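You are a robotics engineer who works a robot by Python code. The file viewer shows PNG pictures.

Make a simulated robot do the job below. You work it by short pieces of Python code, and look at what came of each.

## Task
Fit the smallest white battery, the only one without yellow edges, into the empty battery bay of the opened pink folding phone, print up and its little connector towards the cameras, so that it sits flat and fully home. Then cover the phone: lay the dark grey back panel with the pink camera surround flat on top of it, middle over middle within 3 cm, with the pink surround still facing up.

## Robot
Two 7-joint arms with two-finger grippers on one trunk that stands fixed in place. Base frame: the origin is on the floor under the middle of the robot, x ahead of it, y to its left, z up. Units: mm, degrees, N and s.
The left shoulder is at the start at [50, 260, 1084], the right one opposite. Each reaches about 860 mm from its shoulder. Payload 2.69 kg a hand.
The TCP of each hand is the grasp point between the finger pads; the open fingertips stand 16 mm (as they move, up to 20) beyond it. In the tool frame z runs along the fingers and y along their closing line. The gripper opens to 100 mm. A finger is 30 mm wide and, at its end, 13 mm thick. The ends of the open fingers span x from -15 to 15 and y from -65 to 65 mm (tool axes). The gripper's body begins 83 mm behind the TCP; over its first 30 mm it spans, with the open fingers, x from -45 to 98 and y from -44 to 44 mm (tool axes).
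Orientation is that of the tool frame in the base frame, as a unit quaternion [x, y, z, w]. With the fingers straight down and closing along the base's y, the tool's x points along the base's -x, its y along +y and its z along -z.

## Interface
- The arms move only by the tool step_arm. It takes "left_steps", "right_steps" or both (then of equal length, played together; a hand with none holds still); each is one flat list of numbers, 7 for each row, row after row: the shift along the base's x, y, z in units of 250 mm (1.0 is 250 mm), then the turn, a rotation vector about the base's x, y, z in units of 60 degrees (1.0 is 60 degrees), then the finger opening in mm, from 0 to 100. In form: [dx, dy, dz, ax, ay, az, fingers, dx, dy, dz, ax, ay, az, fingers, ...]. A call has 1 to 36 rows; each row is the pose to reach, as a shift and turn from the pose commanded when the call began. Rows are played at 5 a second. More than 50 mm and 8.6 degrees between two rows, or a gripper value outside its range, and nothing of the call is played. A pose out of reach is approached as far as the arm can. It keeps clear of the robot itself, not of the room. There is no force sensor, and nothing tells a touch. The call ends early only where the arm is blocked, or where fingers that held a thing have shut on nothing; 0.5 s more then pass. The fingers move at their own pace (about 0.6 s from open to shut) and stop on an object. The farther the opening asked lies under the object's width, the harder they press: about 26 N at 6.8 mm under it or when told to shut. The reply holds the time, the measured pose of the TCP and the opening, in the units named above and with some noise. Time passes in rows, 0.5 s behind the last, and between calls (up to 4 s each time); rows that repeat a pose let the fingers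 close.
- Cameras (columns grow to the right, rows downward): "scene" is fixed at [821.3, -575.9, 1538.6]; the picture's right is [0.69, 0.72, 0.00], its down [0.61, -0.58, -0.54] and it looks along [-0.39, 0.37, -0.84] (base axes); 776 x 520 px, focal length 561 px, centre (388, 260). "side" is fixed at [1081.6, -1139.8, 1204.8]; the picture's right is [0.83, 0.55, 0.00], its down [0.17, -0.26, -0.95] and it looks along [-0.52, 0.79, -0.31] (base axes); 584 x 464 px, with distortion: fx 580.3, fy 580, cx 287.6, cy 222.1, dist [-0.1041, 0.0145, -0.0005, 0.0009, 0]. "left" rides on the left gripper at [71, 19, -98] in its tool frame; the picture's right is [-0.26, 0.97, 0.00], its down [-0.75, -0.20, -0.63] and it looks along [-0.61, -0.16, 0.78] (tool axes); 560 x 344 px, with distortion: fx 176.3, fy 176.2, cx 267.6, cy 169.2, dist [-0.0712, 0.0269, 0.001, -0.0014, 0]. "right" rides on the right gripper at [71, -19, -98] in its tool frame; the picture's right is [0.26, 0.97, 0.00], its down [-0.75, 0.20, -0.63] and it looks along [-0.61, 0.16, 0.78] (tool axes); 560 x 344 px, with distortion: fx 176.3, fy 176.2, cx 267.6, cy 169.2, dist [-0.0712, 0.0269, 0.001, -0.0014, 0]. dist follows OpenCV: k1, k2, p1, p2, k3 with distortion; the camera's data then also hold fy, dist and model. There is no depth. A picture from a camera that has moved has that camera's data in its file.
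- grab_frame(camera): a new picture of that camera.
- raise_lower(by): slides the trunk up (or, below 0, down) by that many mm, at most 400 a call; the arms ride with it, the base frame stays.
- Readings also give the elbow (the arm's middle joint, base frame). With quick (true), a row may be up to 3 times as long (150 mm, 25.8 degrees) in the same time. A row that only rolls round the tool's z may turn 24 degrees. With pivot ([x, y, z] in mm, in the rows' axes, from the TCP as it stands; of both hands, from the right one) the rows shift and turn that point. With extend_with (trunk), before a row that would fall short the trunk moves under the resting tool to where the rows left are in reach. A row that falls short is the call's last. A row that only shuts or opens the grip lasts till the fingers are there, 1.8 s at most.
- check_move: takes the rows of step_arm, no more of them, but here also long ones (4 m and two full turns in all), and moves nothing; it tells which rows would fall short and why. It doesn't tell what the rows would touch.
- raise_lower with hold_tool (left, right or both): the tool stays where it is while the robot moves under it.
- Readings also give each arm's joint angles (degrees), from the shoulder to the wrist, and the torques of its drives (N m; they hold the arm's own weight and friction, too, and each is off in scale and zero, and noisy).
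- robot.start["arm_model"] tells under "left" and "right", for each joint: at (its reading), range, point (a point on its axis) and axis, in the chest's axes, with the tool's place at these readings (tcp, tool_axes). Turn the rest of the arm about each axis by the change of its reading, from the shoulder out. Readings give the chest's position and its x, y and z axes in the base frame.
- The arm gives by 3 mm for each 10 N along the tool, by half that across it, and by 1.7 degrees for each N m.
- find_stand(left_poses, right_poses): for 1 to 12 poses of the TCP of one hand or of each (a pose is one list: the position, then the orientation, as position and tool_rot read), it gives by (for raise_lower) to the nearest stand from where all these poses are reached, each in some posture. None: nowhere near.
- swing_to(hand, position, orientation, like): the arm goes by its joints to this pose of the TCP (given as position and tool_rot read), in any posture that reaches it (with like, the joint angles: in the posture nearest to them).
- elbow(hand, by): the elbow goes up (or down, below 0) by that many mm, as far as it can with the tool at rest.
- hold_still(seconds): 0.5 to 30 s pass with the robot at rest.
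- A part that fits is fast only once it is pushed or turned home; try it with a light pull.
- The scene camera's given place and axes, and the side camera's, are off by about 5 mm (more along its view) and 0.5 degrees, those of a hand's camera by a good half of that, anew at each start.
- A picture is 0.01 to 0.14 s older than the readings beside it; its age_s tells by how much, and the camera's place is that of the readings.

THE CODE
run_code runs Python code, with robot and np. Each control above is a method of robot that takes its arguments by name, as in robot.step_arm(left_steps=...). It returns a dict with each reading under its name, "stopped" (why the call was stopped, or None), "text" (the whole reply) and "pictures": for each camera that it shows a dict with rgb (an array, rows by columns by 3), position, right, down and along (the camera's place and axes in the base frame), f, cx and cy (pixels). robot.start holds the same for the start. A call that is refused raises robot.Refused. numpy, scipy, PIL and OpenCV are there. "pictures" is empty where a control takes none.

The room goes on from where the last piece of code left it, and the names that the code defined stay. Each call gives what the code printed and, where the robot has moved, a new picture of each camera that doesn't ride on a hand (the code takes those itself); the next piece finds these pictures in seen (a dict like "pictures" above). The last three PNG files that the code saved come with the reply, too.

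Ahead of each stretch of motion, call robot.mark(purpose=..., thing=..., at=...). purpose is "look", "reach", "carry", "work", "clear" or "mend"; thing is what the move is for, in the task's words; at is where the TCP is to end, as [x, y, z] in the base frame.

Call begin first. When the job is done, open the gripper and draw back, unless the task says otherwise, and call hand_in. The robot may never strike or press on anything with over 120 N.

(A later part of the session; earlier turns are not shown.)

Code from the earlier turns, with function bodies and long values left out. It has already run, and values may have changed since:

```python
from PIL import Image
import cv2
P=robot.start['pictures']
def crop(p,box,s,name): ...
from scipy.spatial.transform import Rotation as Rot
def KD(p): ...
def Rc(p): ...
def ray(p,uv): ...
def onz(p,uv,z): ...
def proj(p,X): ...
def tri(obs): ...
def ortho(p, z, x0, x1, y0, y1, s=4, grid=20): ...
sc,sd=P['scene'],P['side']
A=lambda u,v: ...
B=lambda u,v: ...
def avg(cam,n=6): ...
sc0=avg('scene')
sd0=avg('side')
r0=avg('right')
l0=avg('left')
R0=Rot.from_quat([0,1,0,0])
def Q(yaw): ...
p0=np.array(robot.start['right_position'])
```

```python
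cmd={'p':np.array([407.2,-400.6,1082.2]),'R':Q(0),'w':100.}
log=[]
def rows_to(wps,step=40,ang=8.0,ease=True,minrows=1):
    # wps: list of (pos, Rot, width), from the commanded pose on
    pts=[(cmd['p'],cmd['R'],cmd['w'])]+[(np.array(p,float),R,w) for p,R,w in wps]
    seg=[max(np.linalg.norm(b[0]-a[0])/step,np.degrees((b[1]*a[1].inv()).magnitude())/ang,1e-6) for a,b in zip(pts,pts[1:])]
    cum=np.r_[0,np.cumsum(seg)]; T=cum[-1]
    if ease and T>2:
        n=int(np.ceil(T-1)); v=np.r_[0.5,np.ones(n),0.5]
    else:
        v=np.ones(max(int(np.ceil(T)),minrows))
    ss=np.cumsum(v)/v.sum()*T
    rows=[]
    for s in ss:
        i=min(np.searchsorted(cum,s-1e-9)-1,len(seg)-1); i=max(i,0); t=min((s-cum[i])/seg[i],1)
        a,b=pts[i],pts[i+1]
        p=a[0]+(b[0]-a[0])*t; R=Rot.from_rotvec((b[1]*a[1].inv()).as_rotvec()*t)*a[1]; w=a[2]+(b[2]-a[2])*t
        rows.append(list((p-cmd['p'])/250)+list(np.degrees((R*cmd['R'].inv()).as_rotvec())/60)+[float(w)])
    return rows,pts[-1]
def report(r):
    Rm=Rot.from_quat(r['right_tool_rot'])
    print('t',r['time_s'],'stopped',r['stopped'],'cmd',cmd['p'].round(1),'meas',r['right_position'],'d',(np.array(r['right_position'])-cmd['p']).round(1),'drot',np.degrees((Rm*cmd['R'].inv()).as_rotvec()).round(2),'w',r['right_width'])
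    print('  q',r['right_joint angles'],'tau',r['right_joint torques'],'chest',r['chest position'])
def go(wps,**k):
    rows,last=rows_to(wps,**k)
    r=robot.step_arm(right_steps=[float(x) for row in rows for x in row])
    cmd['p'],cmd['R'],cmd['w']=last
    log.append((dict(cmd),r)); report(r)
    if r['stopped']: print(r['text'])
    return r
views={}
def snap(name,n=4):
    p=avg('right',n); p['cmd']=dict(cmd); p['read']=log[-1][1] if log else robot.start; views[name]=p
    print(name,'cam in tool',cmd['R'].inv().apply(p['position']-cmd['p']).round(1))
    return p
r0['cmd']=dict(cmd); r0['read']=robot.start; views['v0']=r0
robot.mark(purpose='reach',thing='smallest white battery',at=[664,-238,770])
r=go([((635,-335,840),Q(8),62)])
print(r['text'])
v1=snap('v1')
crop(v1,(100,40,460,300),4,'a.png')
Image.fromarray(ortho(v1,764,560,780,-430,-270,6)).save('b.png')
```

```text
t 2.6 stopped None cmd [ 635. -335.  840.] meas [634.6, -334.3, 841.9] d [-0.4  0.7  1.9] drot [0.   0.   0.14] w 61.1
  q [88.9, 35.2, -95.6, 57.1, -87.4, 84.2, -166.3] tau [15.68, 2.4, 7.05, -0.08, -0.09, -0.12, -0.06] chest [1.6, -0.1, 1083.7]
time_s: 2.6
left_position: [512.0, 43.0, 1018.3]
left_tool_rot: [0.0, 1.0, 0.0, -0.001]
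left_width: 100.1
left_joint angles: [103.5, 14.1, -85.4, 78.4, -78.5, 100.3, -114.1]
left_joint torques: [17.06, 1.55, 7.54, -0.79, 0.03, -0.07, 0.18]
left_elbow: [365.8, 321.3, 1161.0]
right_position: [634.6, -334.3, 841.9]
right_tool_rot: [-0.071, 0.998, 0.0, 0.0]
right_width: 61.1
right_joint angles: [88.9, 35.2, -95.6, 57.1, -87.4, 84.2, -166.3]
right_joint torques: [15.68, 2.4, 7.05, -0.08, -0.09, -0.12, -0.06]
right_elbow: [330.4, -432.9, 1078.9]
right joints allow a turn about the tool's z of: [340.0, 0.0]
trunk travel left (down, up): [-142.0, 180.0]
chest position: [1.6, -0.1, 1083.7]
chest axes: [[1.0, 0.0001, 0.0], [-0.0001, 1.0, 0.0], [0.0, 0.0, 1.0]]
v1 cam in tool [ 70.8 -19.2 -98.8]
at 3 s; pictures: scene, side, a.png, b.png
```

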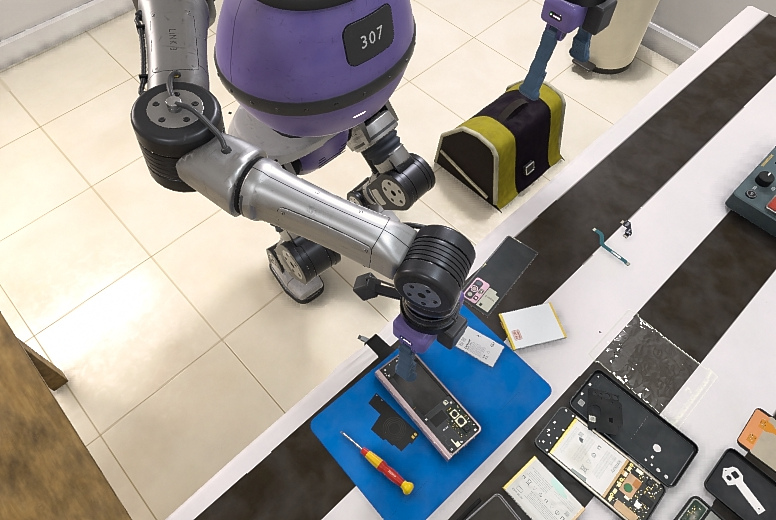

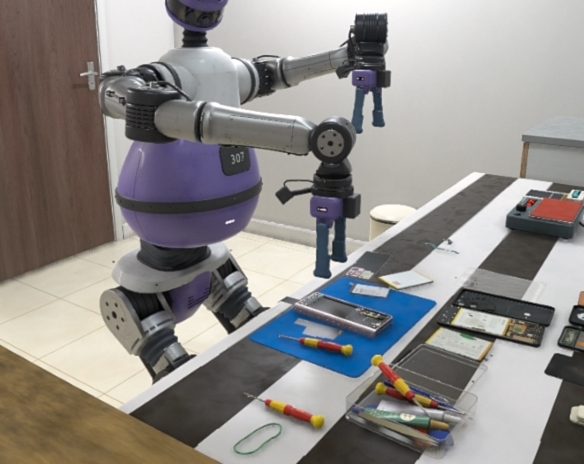

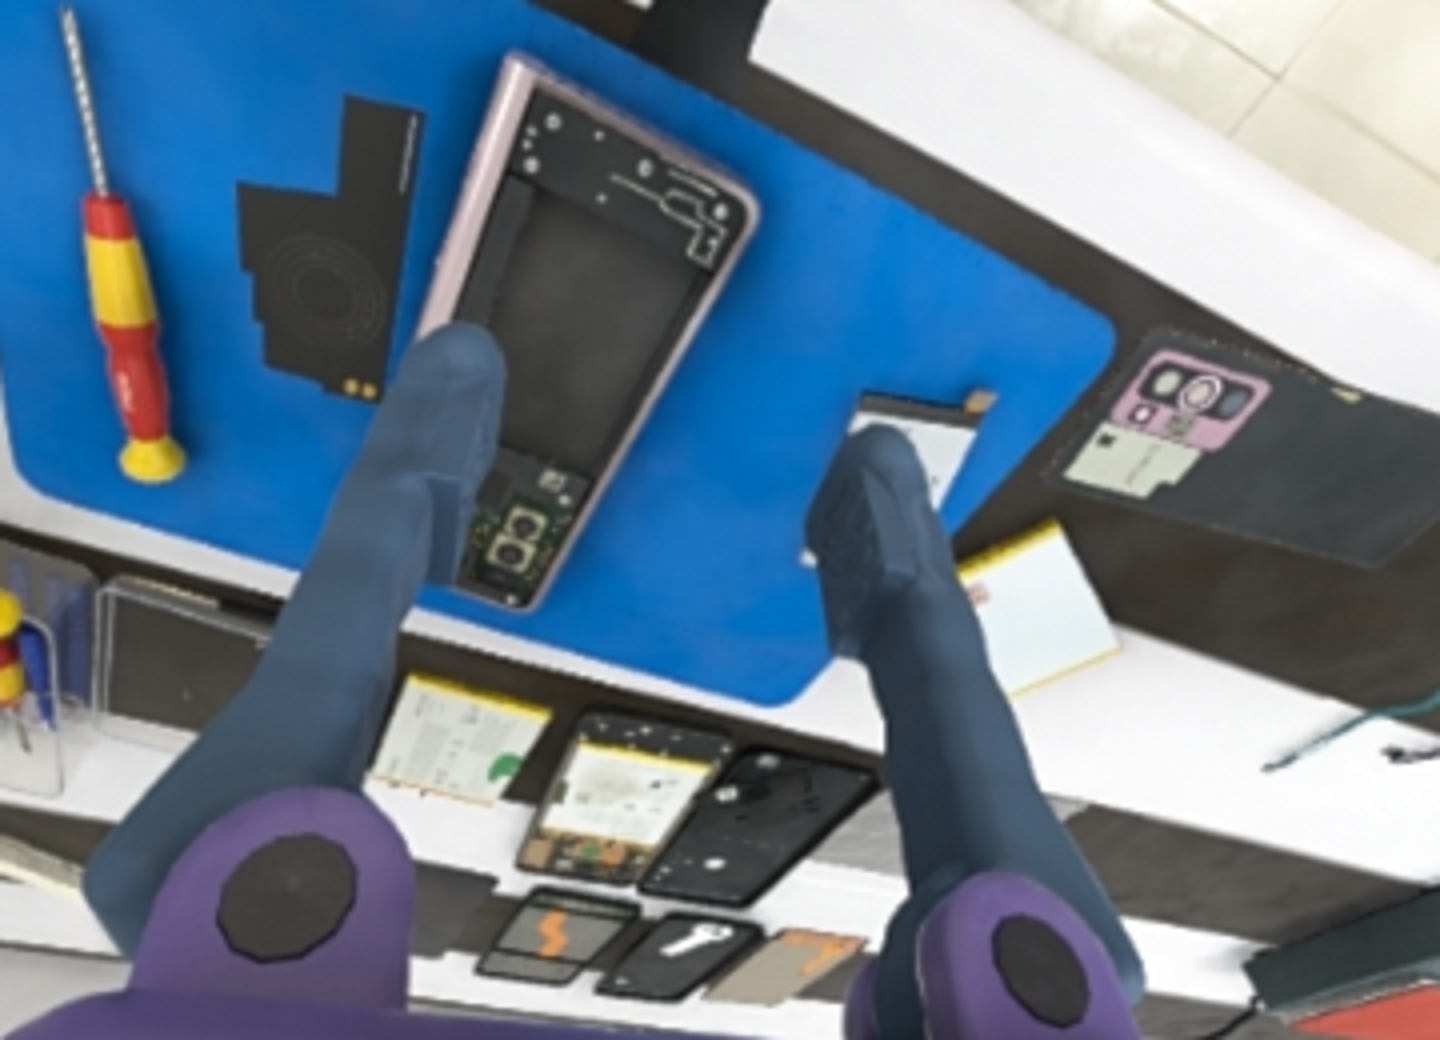

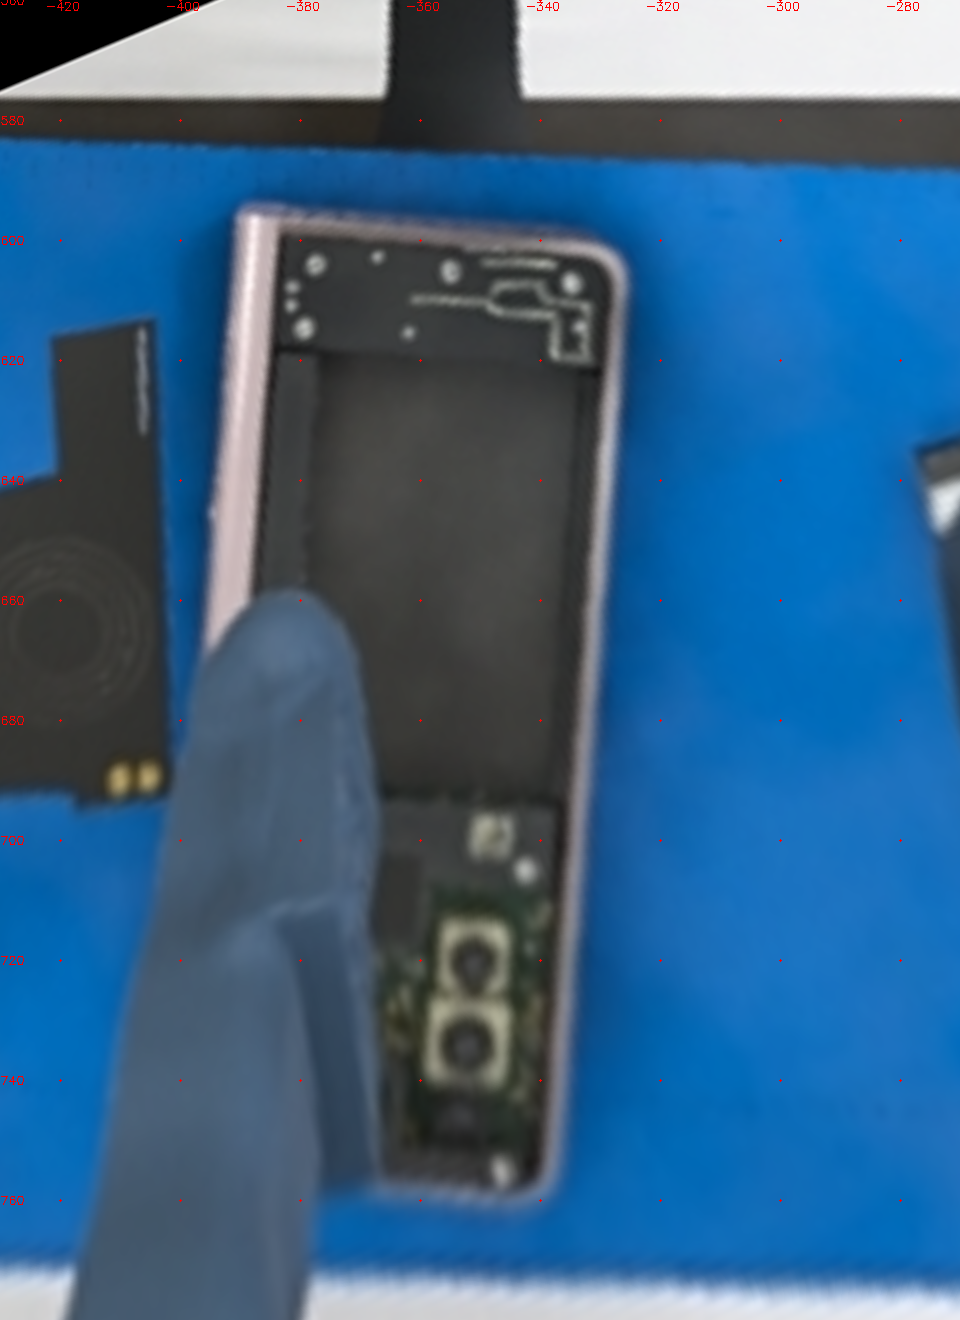

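```python
from scipy.optimize import least_squares
def patch(p,X,h,s=3):
    g=np.arange(-h*s,h*s+1)/s
    Y,Xx=np.meshgrid(X[1]+g,X[0]+g)
    uv=proj(p,np.c_[Xx.ravel(),Y.ravel(),np.full(Y.size,X[2])]).astype(np.float32)
    H,W=p['rgb'].shape[:2]
    c=uv[len(uv)//2]
    if not(3<c[0]<W-3 and 3<c[1]<H-3): return None
    return cv2.remap(p['rgb'].astype(np.float32),uv[:,0].reshape(Y.shape),uv[:,1].reshape(Y.shape),cv2.INTER_CUBIC,borderMode=cv2.BORDER_REPLICATE)
def match(pref,Xref,p,X,h=9,sr=14,s=3,bl=1.0):
    a=patch(pref,Xref,h,s); b=patch(p,X,h+sr,s)
    if a is None or b is None: return None,0
    a=cv2.GaussianBlur(a,(0,0),bl*s); b=cv2.GaussianBlur(b,(0,0),bl*s*0.7)
    m=cv2.matchTemplate(b,a,cv2.TM_CCOEFF_NORMED); i,j=np.unravel_index(m.argmax(),m.shape)
    if i in(0,m.shape[0]-1) or j in (0,m.shape[1]-1): return None,0
    f=lambda l,c,r:0.5*(l-r)/(l-2*c+r)
    di=f(m[i-1,j],m[i,j],m[i+1,j]); dj=f(m[i,j-1],m[i,j],m[i,j+1])
    Xn=np.array(X)+[(i+di)/s-sr,(j+dj)/s-sr,0]
    return proj(p,Xn)[0],float(m[i,j])
# features, in the scene camera's top view
F={'pan_cam1':(592,-175,750),'pan_cam3':(588,-148,750),'pan_sq':(616,-177,750),'pan_notch':(622,-145,750),'pan_gold':(572,-116,750),'pan_c':(562,-42,750),
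'matc1':(588,-200,750),'matc2':(780,-208,750),'yb1':(650,-167,750),'yb2':(742,-125,750),'yb3':(690,-96,750),'yb4':(701,-196,750),'stamp':(690,-176,750),
'conn':(621,-225,750),'batc1':(635,-258,750),'batc2':(696,-243,750),'batc3':(688,-208,750),'battxt':(648,-242,750),'batce':(675,-218,750),
'coilgold':(691,-403,764),'coil1':(614,-402,764),'coil2':(638,-416,764),'strap1':(573,-359,764),'strap2':(573,-335,764),
'ph1':(597,-367,764),'ph2':(600,-326,764),'ph3':(600,-346,764),'ph4':(691,-336,764),'ph5':(716,-341,764),'ph6':(741,-336,764),'ph7':(739,-370,764),'ph8':(687,-375,764)}
Fuv={k:proj(sc0,v)[0] for k,v in F.items()}
zg={k:(767 if k.startswith('ph') else 755 if k[:2] in('yb','ba','st','co') and k[:3] not in('str','coi') else 751) for k in F}
X0={k:onz(sc0,[Fuv[k]],zg[k])[0] for k in F}
for vn,v in [('v0',r0),('v1',v1),('side',sd0),('l0',l0)]:
    print(vn)
    for k in F:
        uv,s=match(sc0,X0[k],v,X0[k]+([4,-6,0] if vn[0]=='v' else 0),sr=12)
        if uv is not None: print('  ',k,round(s,2),(onz(v,[uv],zg[k])[0]-X0[k]).round(1)[:2],end=';')
    print()
```

```text
v0
   pan_cam1 0.67 [  6.2 -11.9];   pan_cam3 0.79 [  5.5 -12.4];   pan_sq 0.89 [  5.2 -12. ];   pan_notch 0.96 [  4.7 -11.6];   pan_c 0.97 [  3.6 -13.7];   matc1 0.97 [  4.7 -12.1];   matc2 0.94 [  4.7 -11.1];   yb1 0.97 [  2.8 -11.7];   yb2 0.69 [  3.4 -12.4];   yb4 0.83 [  4.4 -10.4];   stamp 0.82 [  4.8 -11.2];   conn 0.87 [  4. -12.];   batc1 0.93 [  4.6 -11.6];   batc2 0.96 [  3.9 -11.1];   batc3 0.93 [  3.9 -11.2];   battxt 0.68 [  5.3 -10.6];   batce 0.75 [  5.4 -11.6];   coilgold 0.8 [  6.6 -11.3];   coil1 0.96 [  6.8 -11.7];   coil2 0.97 [  7.5 -10.8];   strap1 0.98 [  5.  -10.9];   strap2 0.98 [  4.6 -11.9];   ph1 0.84 [  5.3 -10.3];   ph2 0.56 [ 10.3 -14.8];   ph3 0.58 [  5.2 -11.1];   ph4 0.8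 [  4.  -10.9];   ph5 0.77 [  5.5 -10.4];   ph6 0.66 [  4.2 -10. ];   ph7 0.71 [  3.8 -10.7];   ph8 0.93 [ 4.7 -9.5];
v1
   pan_cam1 0.92 [  7.5 -11.4];   pan_cam3 0.92 [  7.4 -11.8];   pan_sq 0.98 [  6.9 -11.6];   pan_notch 1.0 [  6.5 -12.1];   pan_gold 0.99 [  6.5 -12.9];   pan_c 0.99 [  6.3 -15.1];   matc1 0.99 [  7.6 -11.4];   matc2 0.99 [  7.5 -10. ];   yb1 0.99 [  6.9 -10.7];   yb2 0.43 [-5.  -6.3];   yb3 0.96 [  2.4 -12.2];   yb4 0.6 [13.8 -3.7];   stamp 0.27 [ 3.3 -8. ];   conn 0.93 [  6.9 -10.9];   batc1 0.88 [  6.2 -11.5];   batc3 0.49 [ 5.1 -7.2];   battxt 0.49 [ -0.3 -14.1];   batce 0.27 [12.4  5.3];   coilgold 0.88 [  9.5 -11.3];   coil1 0.95 [  8.6 -11.7];   coil2 1.0 [  9.  -11.5];   strap1 1.0 [  7.3 -10.9];   strap2 1.0 [  7.2 -10.7];   ph1 0.96 [  7.3 -10.3];   ph2 0.82 [  7.1 -10.6];   ph3 0.87 [  7.1 -10.4];   ph4 0.9 [ 7.  -9.6];   ph5 0.91 [ 8.4 -9.7];   ph6 0.87 [ 7.4 -9.3];
side
   pan_cam1 0.64 [5.3 1.5];   pan_cam3 0.74 [4.9 0.1];   pan_sq 0.89 [ 5.6 -1.1];   pan_notch 0.96 [ 5.2 -1.5];   pan_gold 0.99 [ 6.3 -2.4];   pan_c 0.95 [ 6.  -1.8];   matc1 0.89 [ 4.  -0.1];   matc2 0.97 [ 5.8 -0.5];   yb1 0.97 [6.  0.3];   yb2 0.65 [ 6.2 -1.7];   yb4 0.76 [4.9 0.9];   stamp 0.89 [5.  0.6];   conn 0.83 [ 4.8 -0.1];   batc1 0.91 [ 5.4 -1.8];   batc2 0.96 [ 6. -1.];   batc3 0.86 [ 5.5 -3.2];   battxt 0.82 [5.1 0.1];   batce 0.49 [ 6.3 -2.9];   coilgold 0.51 [5.1 0.6];   coil1 0.23 [10.4 -3.6];   strap1 0.85 [ 4.7 -4.9];   strap2 0.87 [ 5.3 -1.7];   ph1 0.85 [ 6.9 -2.1];   ph2 0.54 [ 7.8 -4.2];   ph3 0.53 [ 7.1 -3. ];   ph4 0.77 [ 5.8 -2.8];   ph5 0.64 [ 5.5 -1.6];   ph6 0.76 [ 5.8 -2.4];   ph7 0.81 [ 5.6 -2.1];   ph8 0.95 [ 5.9 -1.4];
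l0
   pan_cam1 0.65 [  3.6 -11.4];   pan_cam3 0.91 [  3.6 -10.9];   pan_notch 0.97 [ 2.9 -9.6];   pan_gold 0.99 [ 2.2 -9.6];   pan_c 0.98 [ 2.3 -9. ];   matc1 0.97 [ 2.6 -9.9];   matc2 0.77 [ 3.4 -4. ];   yb1 0.91 [9.9 6.7];   yb2 0.61 [ 2.5 -8.9];   yb4 0.39 [8.  3.1];   stamp 0.69 [-6.7 -6.9];   conn 0.8 [ 1.9 -9.8];   batc1 0.95 [  2.4 -11. ];   batc2 0.39 [10.2 -7.2];   battxt 0.51 [  2.5 -11.4];   batce 0.41 [-8.4  3. ];   strap1 0.97 [ 1.5 -9.3];   strap2 0.97 [  1.7 -11.1];   ph1 0.8 [ 2.2 -8.7];   ph2 0.56 [  2.2 -10. ];   ph3 0.56 [  2.3 -11.5];   ph4 0.79 [ 1.9 -9.3];   ph5 0.6 [-9.3 -8.8];   ph6 0.62 [ 0.2 -8.5];   ph7 0.54 [ 1.6 -9.9];   ph8 0.9 [ 3.4 -7. ];
at 3 s; pictures: none, as the robot has not moved
```

```python
def chk(wps,**k):
    rows,_=rows_to(wps,**k); print(len(rows),robot.check_move(right_steps=[float(x) for row in rows for x in row])['text'])
chk([((668,-246,805),Q(13.5),56),((668,-246,770),Q(13.5),56)])
r=go([((668,-246,803),Q(13.5),56)])
v2=snap('v2')
crop(v2,(140,60,420,280),5,'a.png')
Image.fromarray(ortho(v2,755,600,740,-320,-180,8,10)).save('b.png')
sd2=avg('side');sc2=avg('scene')
crop(sd2,(320,220,420,320),10,'c.png')
```

```text
5 every row is in reach
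t 3.9 stopped None cmd [ 668. -246.  803.] meas [669.7, -246.0, 802.4] d [ 1.7  0.  -0.6] drot [ 0.06  0.47 -0.06] w 56.2
  q [84.7, 17.9, -95.2, 39.2, -87.7, 82.1, -172.0] tau [16.87, 2.19, 5.21, -0.17, -0.13, -0.14, -0.1] chest [1.6, -0.2, 1083.7]
v2 cam in tool [ 68.9 -18.9 -98.1]
at 4 s; pictures: scene, side, a.png, b.png, c.png
```

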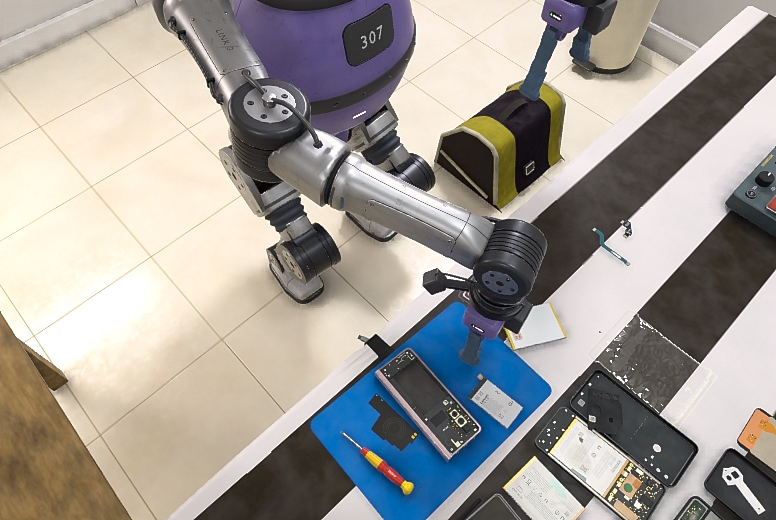

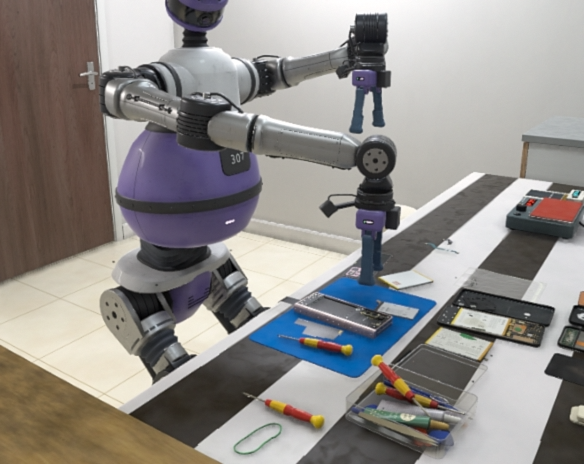

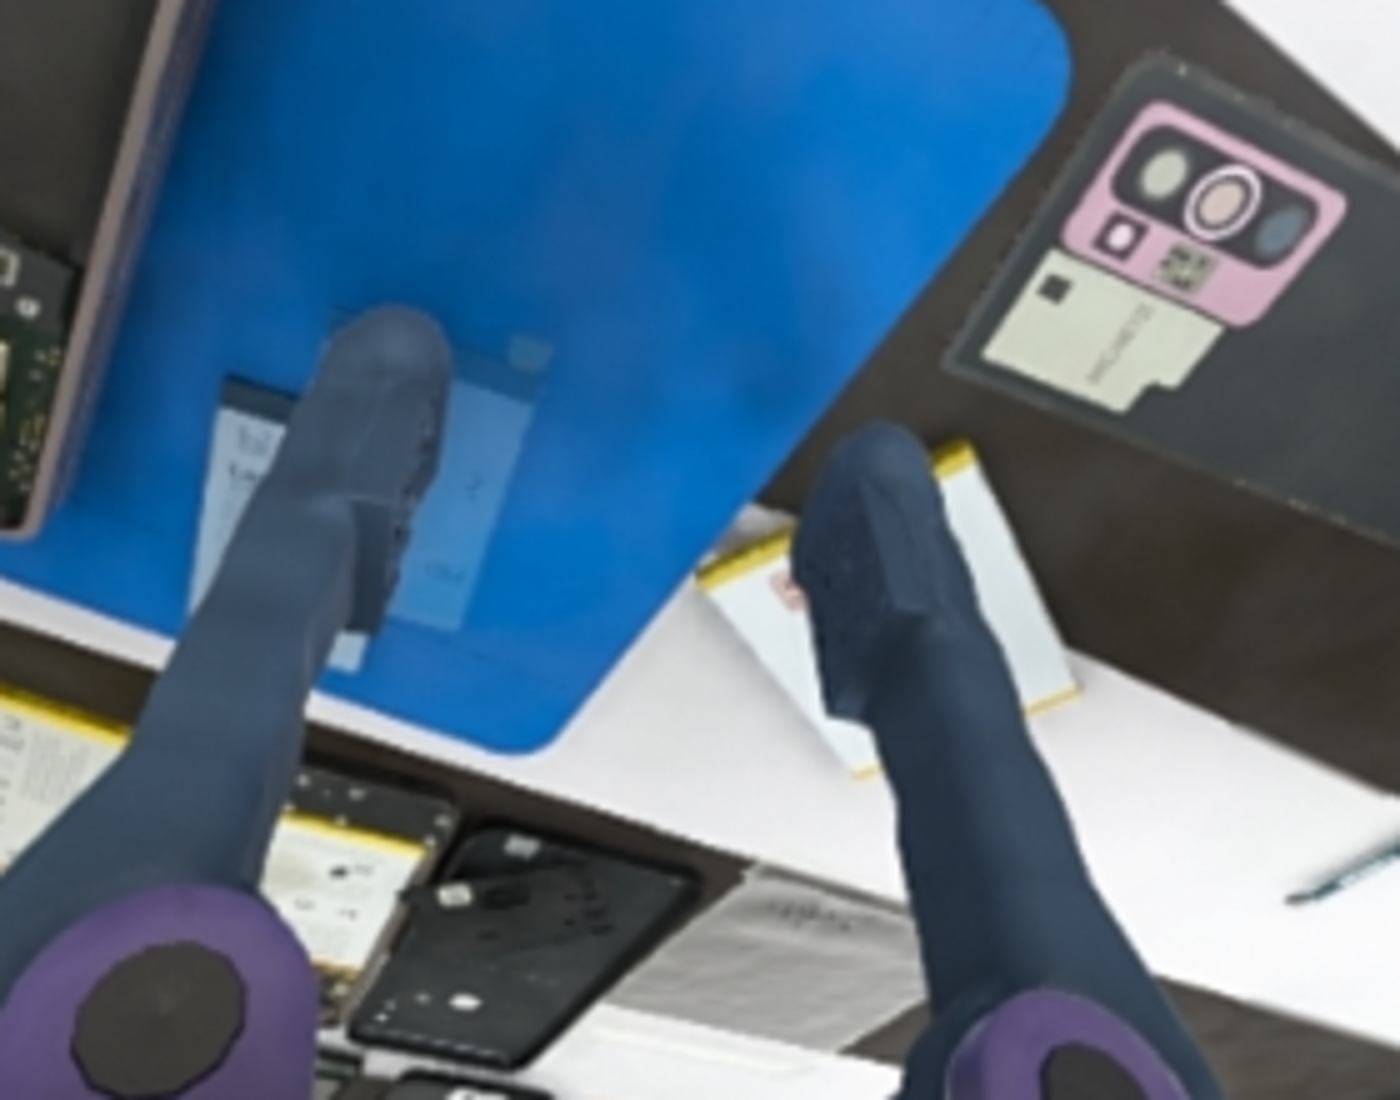

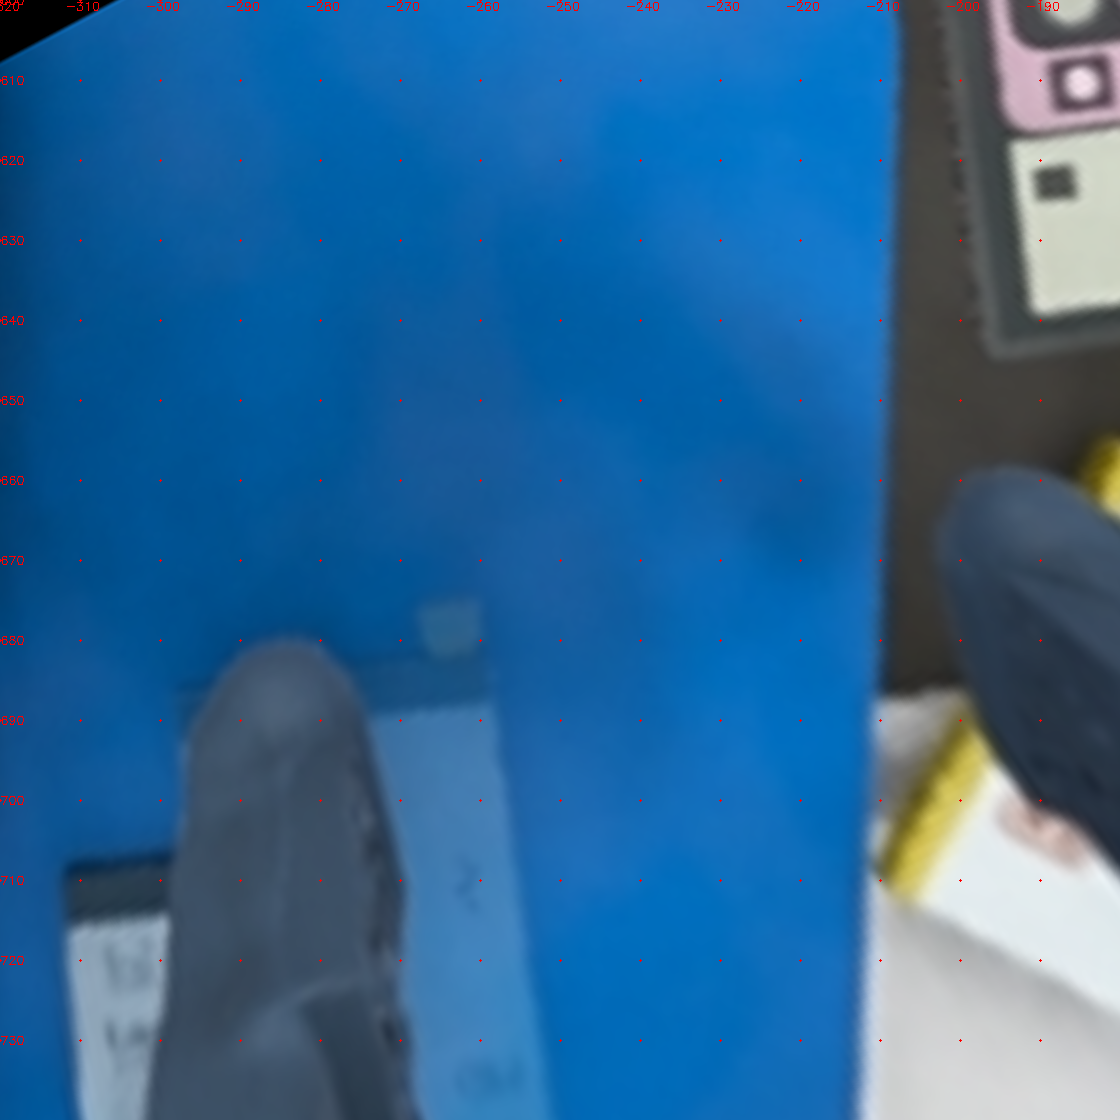

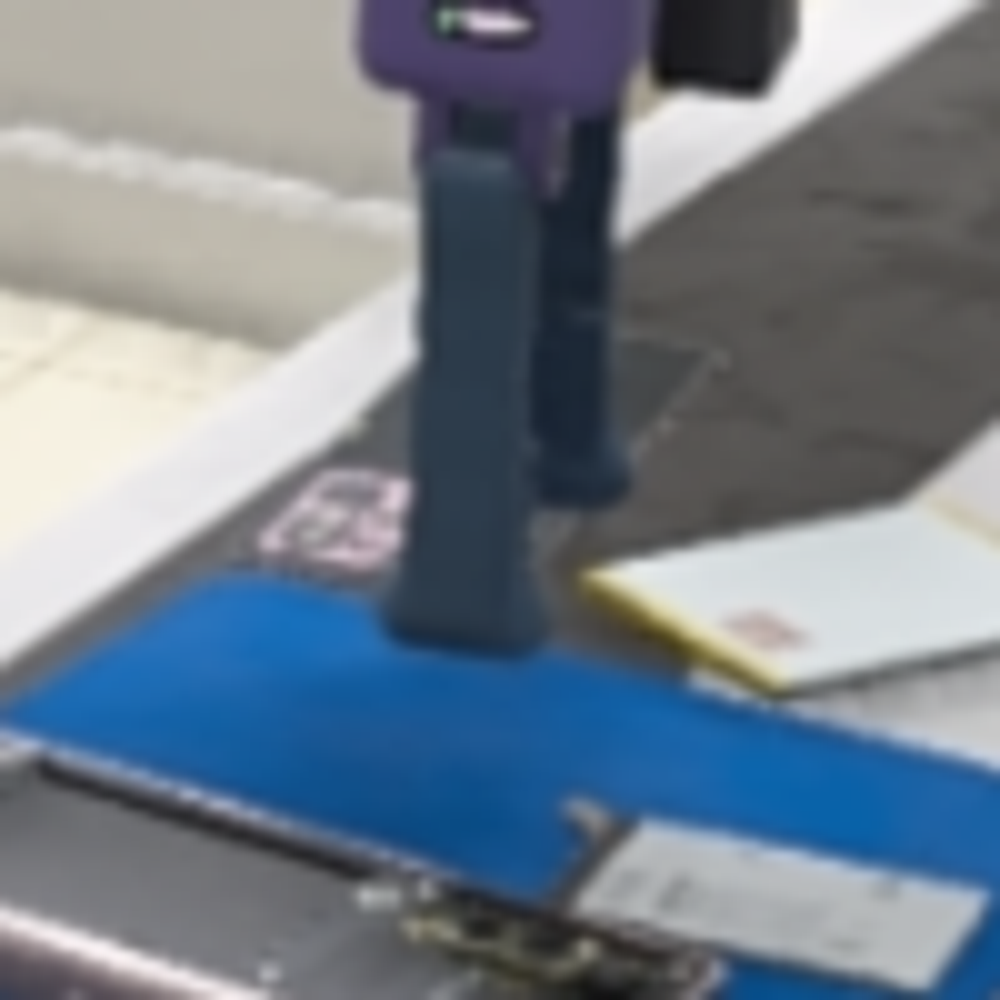

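```python
v2=snap('v2')
sd2b=avg('side');sc2b=avg('scene')
a=ortho(sc2,755,660,800,-340,-220,6,10);b=ortho(sc2b,755,660,800,-340,-220,6,10)
Image.fromarray(np.hstack([a,b])).save('a.png')
Image.fromarray(ortho(v2,755,660,800,-350,-200,8,10)).save('b.png')
d=np.abs(sc2b['rgb'].astype(int)-sc0['rgb']).max(2)
Image.fromarray(np.clip(d*4,0,255).astype(np.uint8)).save('c.png')
```

```text
v2 cam in tool [ 68.9 -18.9 -98.1]
at 4 s; pictures: a.png, b.png, c.png
```

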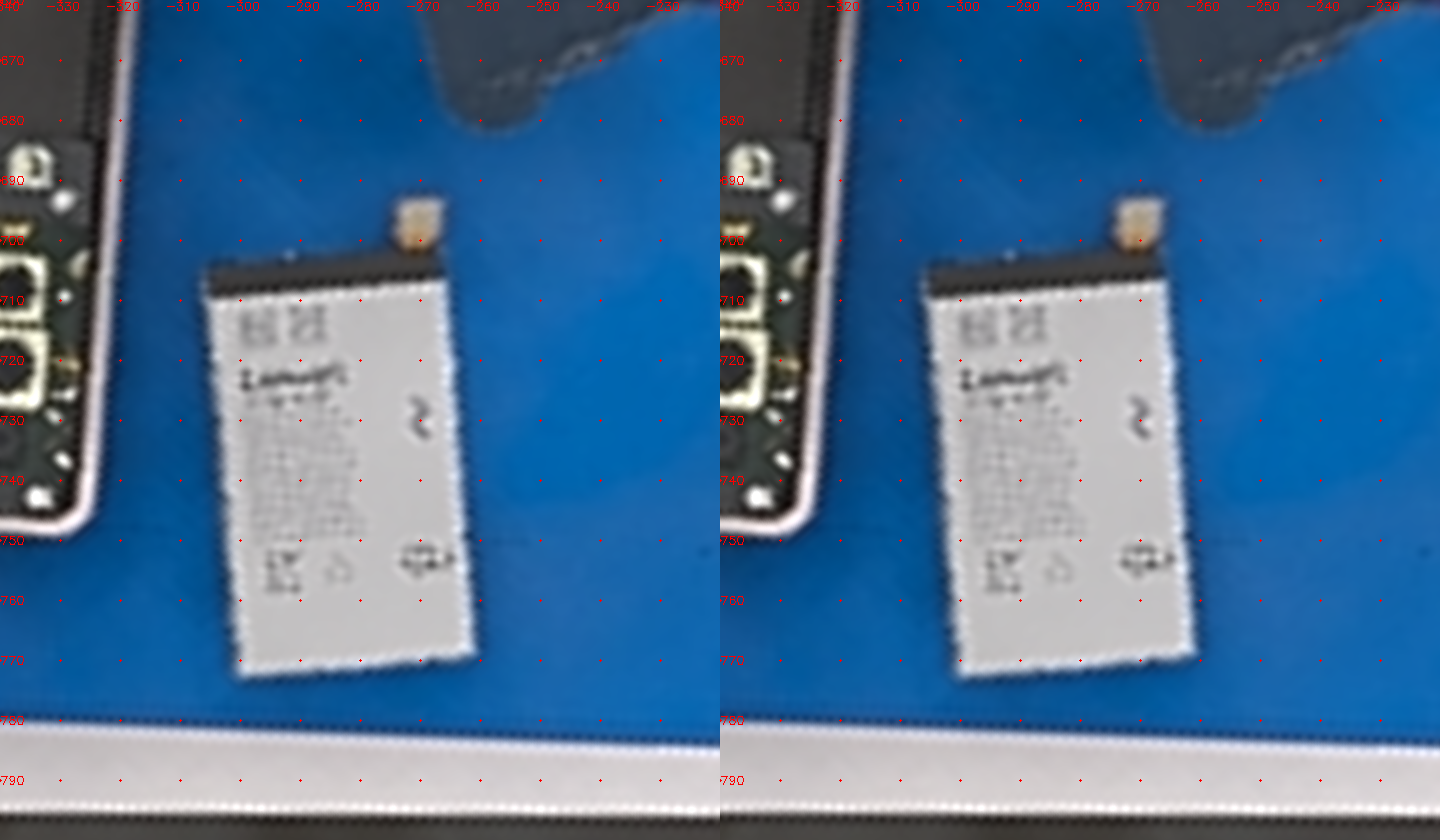

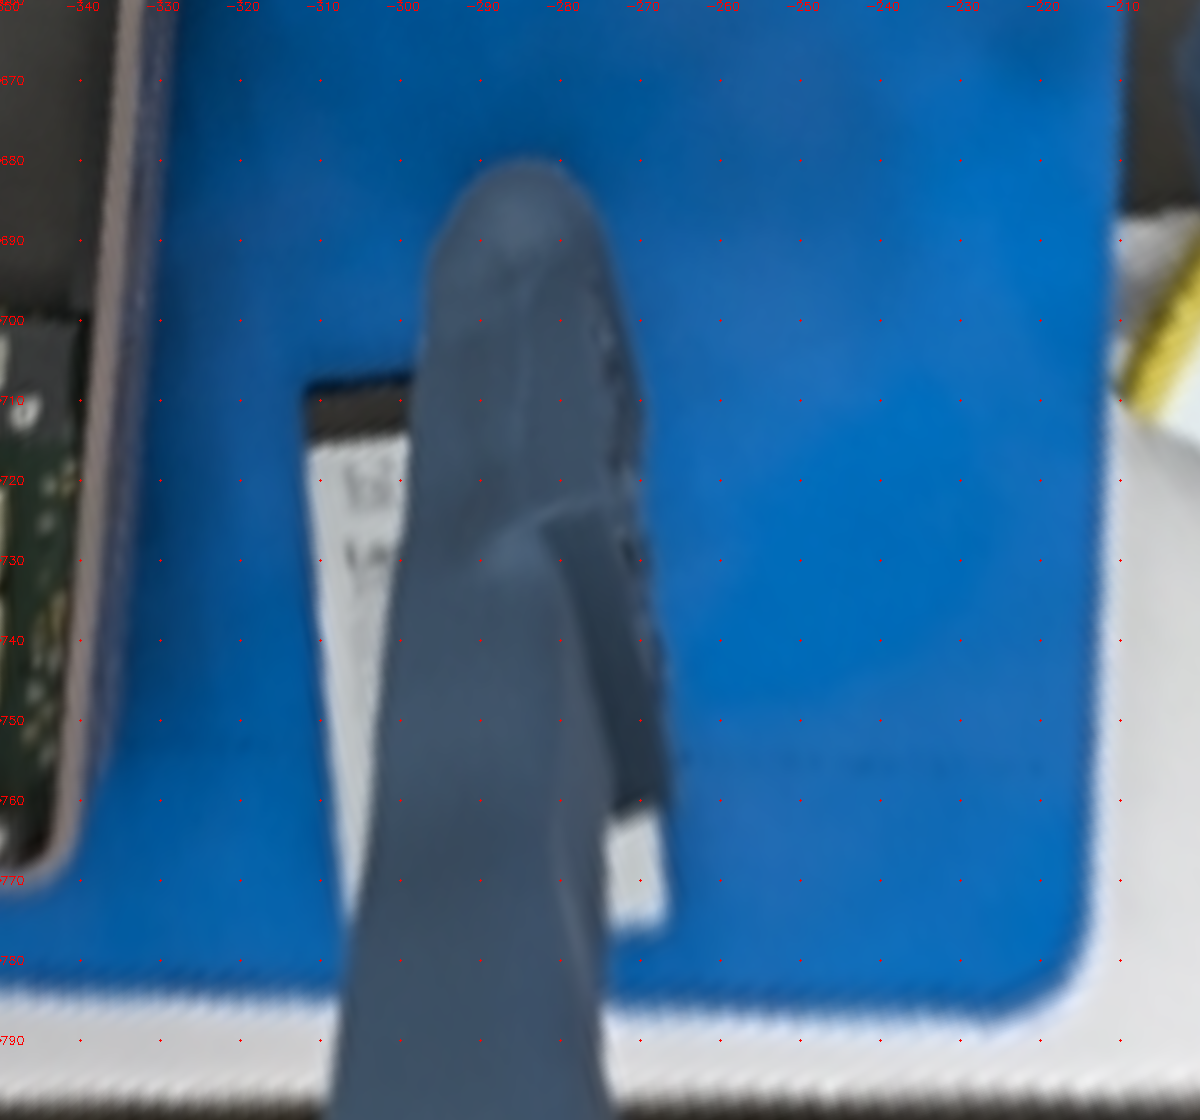

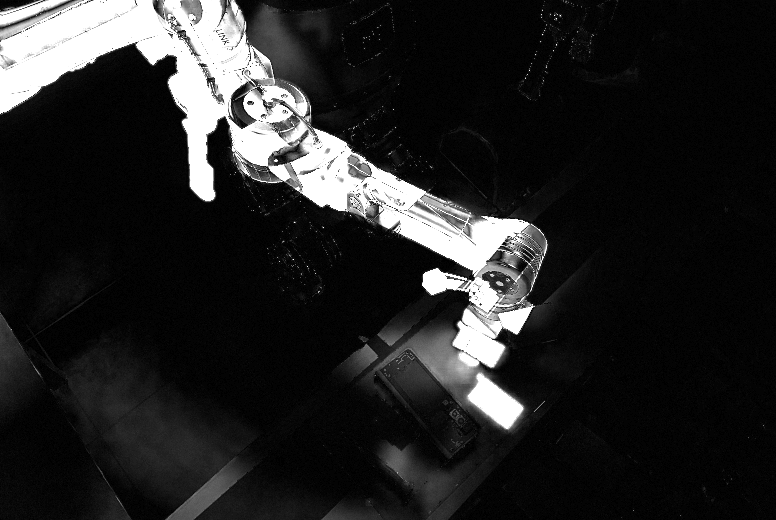

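```python
for n,v in views.items():
    rd=v['read']; Rm=Rot.from_quat(rd['right_tool_rot'])
    print(n,Rm.inv().apply(v['position']-rd['right_position']).round(1),(Rm.inv()*Rot.from_matrix(Rc(v).T)).as_rotvec(degrees=True).round(2),(v['cmd']['R'].inv()*Rot.from_matrix(Rc(v).T)).as_rotvec(degrees=True).round(2))
def QT(yaw,tilt): # tilt>0: fingers lean towards the heading 'yaw'
    return Rot.from_euler('z',yaw,degrees=True)*Rot.from_euler('y',-tilt,degrees=True)*R0
for x in (700,710,720,730,743):
    for t in (0,4,8,12,16):
        R=QT(4.7,t); p=np.array([x,-293,752])-R.apply([0,0,20])
        print(x,t,robot.find_stand(right_poses=[list(p)+list(R.as_quat())])['text'][:100].replace('\n',' '),end=' | ')
    print()
print(robot.check_move(right_steps=[0.2,-0.18,-0.1,0,0,-0.15,56]))
for k in F:
    uv,s=match(sc0,X0[k],v2,X0[k]+[6,-9,0],sr=8)
    if uv is not None: print('  ',k,round(s,2),(onz(v2,[uv],zg[k])[0]-X0[k]).round(1)[:2],end=';')
```

```text
v0 [ 72.7 -19.1 -97.7] [-33.23 -25.51  71.94] [-33.21 -25.55  72.04]
v1 [ 70.5 -19.8 -96.9] [-33.23 -25.67  71.92] [-33.26 -25.62  71.79]
v2 [ 71.3 -18.3 -98.2] [-33.25 -25.74  71.97] [-33.09 -25.29  72.18]
700 0 by: None | 700 4 by: None | 700 8 by: None | 700 12 by: -100.0 | 700 16 by: -100.0 | 
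710 0 by: None | 710 4 by: None | 710 8 by: None | 710 12 by: -100.0 | 710 16 by: -100.0 | 
720 0 by: None | 720 4 by: None | 720 8 by: None | 720 12 by: None | 720 16 by: -100.0 | 
730 0 by: None | 730 4 by: None | 730 8 by: None | 730 12 by: None | 730 16 by: None | 
743 0 by: None | 743 4 by: None | 743 8 by: None | 743 12 by: None | 743 16 by: None | 
{'stopped': None, 'text': 'right hand would fall short: row 1 (row 1: joint 7 at its end (1 is at the shoulder); short by 63.0 mm and 7.0 degrees; no clear posture reaches the last pose from here; it does with the tool turned by [2.0, -30.0, 0.0] degrees about the base axes; with extend_with the robot looks for a place from which the rows are in reach)', 'right hand would fall short': 'row 1 (row 1: joint 7 at its end (1 is at the shoulder); short by 63.0 mm and 7.0 degrees; no clear posture reaches the last pose from here; it does with the tool turned by [2.0, -30.0, 0.0] degrees about the base axes; with extend_with the robot looks for a place from which the rows are in reach)', 'pictures': {}}
   pan_cam1 0.94 [ 7.  -8.8];   pan_cam3 0.95 [ 7.  -8.7];   pan_sq 0.99 [ 6.8 -8.6];   pan_notch 1.0 [ 6.5 -8.8];   pan_gold 0.99 [ 6.1 -9. ];   pan_c 0.99 [ 5.9 -9.5];   matc1 0.99 [ 7.1 -9. ];   matc2 1.0 [ 8.4 -7.3];   yb1 0.94 [ 6.7 -7.6];   yb2 0.34 [  8.2 -10. ];   yb3 0.96 [ 2.9 -8.2];   yb4 0.92 [ 8.3 -8. ];   stamp 0.32 [ 3.  -2.3];   conn 0.5 [ 7.7 -5.4];   batc2 0.51 [13.5 -9.3];   ph4 0.82 [ 7.2 -8.1];   ph5 0.86 [ 8.1 -8.5];   ph6 0.88 [ 7.5 -7.6];   ph7 0.89 [ 7.6 -8.1];   ph8 0.99 [ 7.9 -8.6];
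at 4 s; pictures: scene, side
```

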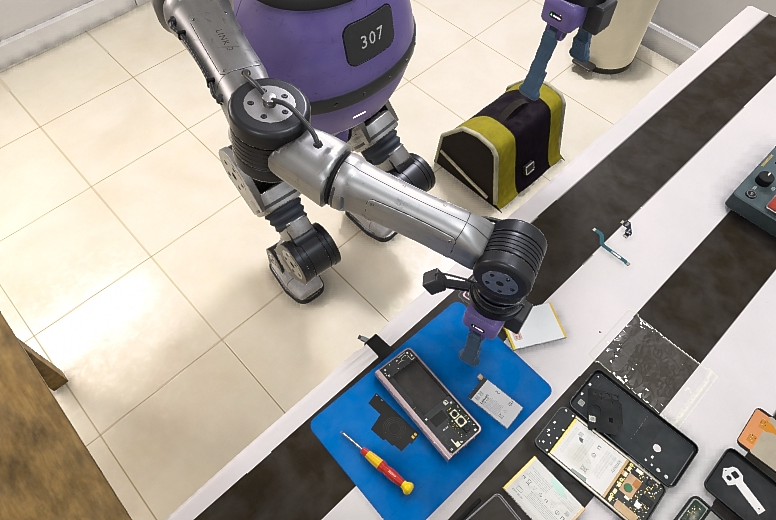

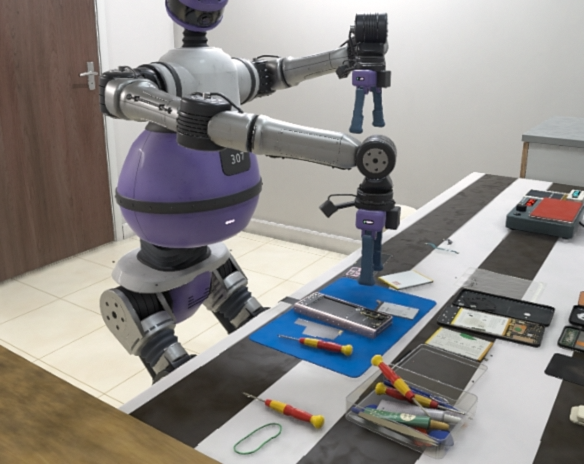

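```python
Rtc=Rot.from_rotvec([-33.24,-25.64,71.94],degrees=True)
def toolcam(v,pos=(71.3,-19.1,-97.8),R=None):
    M=(R or Rtc).as_matrix(); p=dict(v); p['position']=np.array(pos,float); p['right'],p['down'],p['along']=M[:,0],M[:,1],M[:,2]; return p
def lookat(p,X,half=20,s=14,up=(0,0,1)):
    X=np.array(X,float); d=X-p['position']; d/=np.linalg.norm(d)
    e1=np.cross(d,up); e1/=np.linalg.norm(e1); e2=np.cross(d,e1)
    g=np.arange(-half*s,half*s)/s; U,V=np.meshgrid(g,g)
    uv=proj(p,X+U.reshape(-1,1)*e1+V.reshape(-1,1)*e2).astype(np.float32)
    im=cv2.remap(p['rgb'],uv[:,0].reshape(U.shape),uv[:,1].reshape(U.shape),cv2.INTER_CUBIC)
    return np.ascontiguousarray(im),(X,e1,e2,half,s)
gam=lambda im,g=0.6:(255*(im/255.)**g).astype(np.uint8)
ims=[]
for v,y,z in [(r0,58.5,9.5),(v2,35,13)]:
    row=[]
    for sg in(-1,1):
        im,fr=lookat(toolcam(v),(8.5,sg*y,z),20,16); im=gam(im)
        cv2.circle(im,(320,320),int(6.5*16),(255,0,0),1); row.append(im)
    ims.append(np.hstack(row))
Image.fromarray(np.vstack(ims)).save('a.png')
# the right hand as seen by the left hand's camera
l2=avg('left'); crop(l2,(0,100,280,300),5,'b.png')
crop(gam(sc0['rgb']),(175,110,310,210),10,'c.png')
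```

```text
at 4 s; pictures: a.png, b.png, c.png
```

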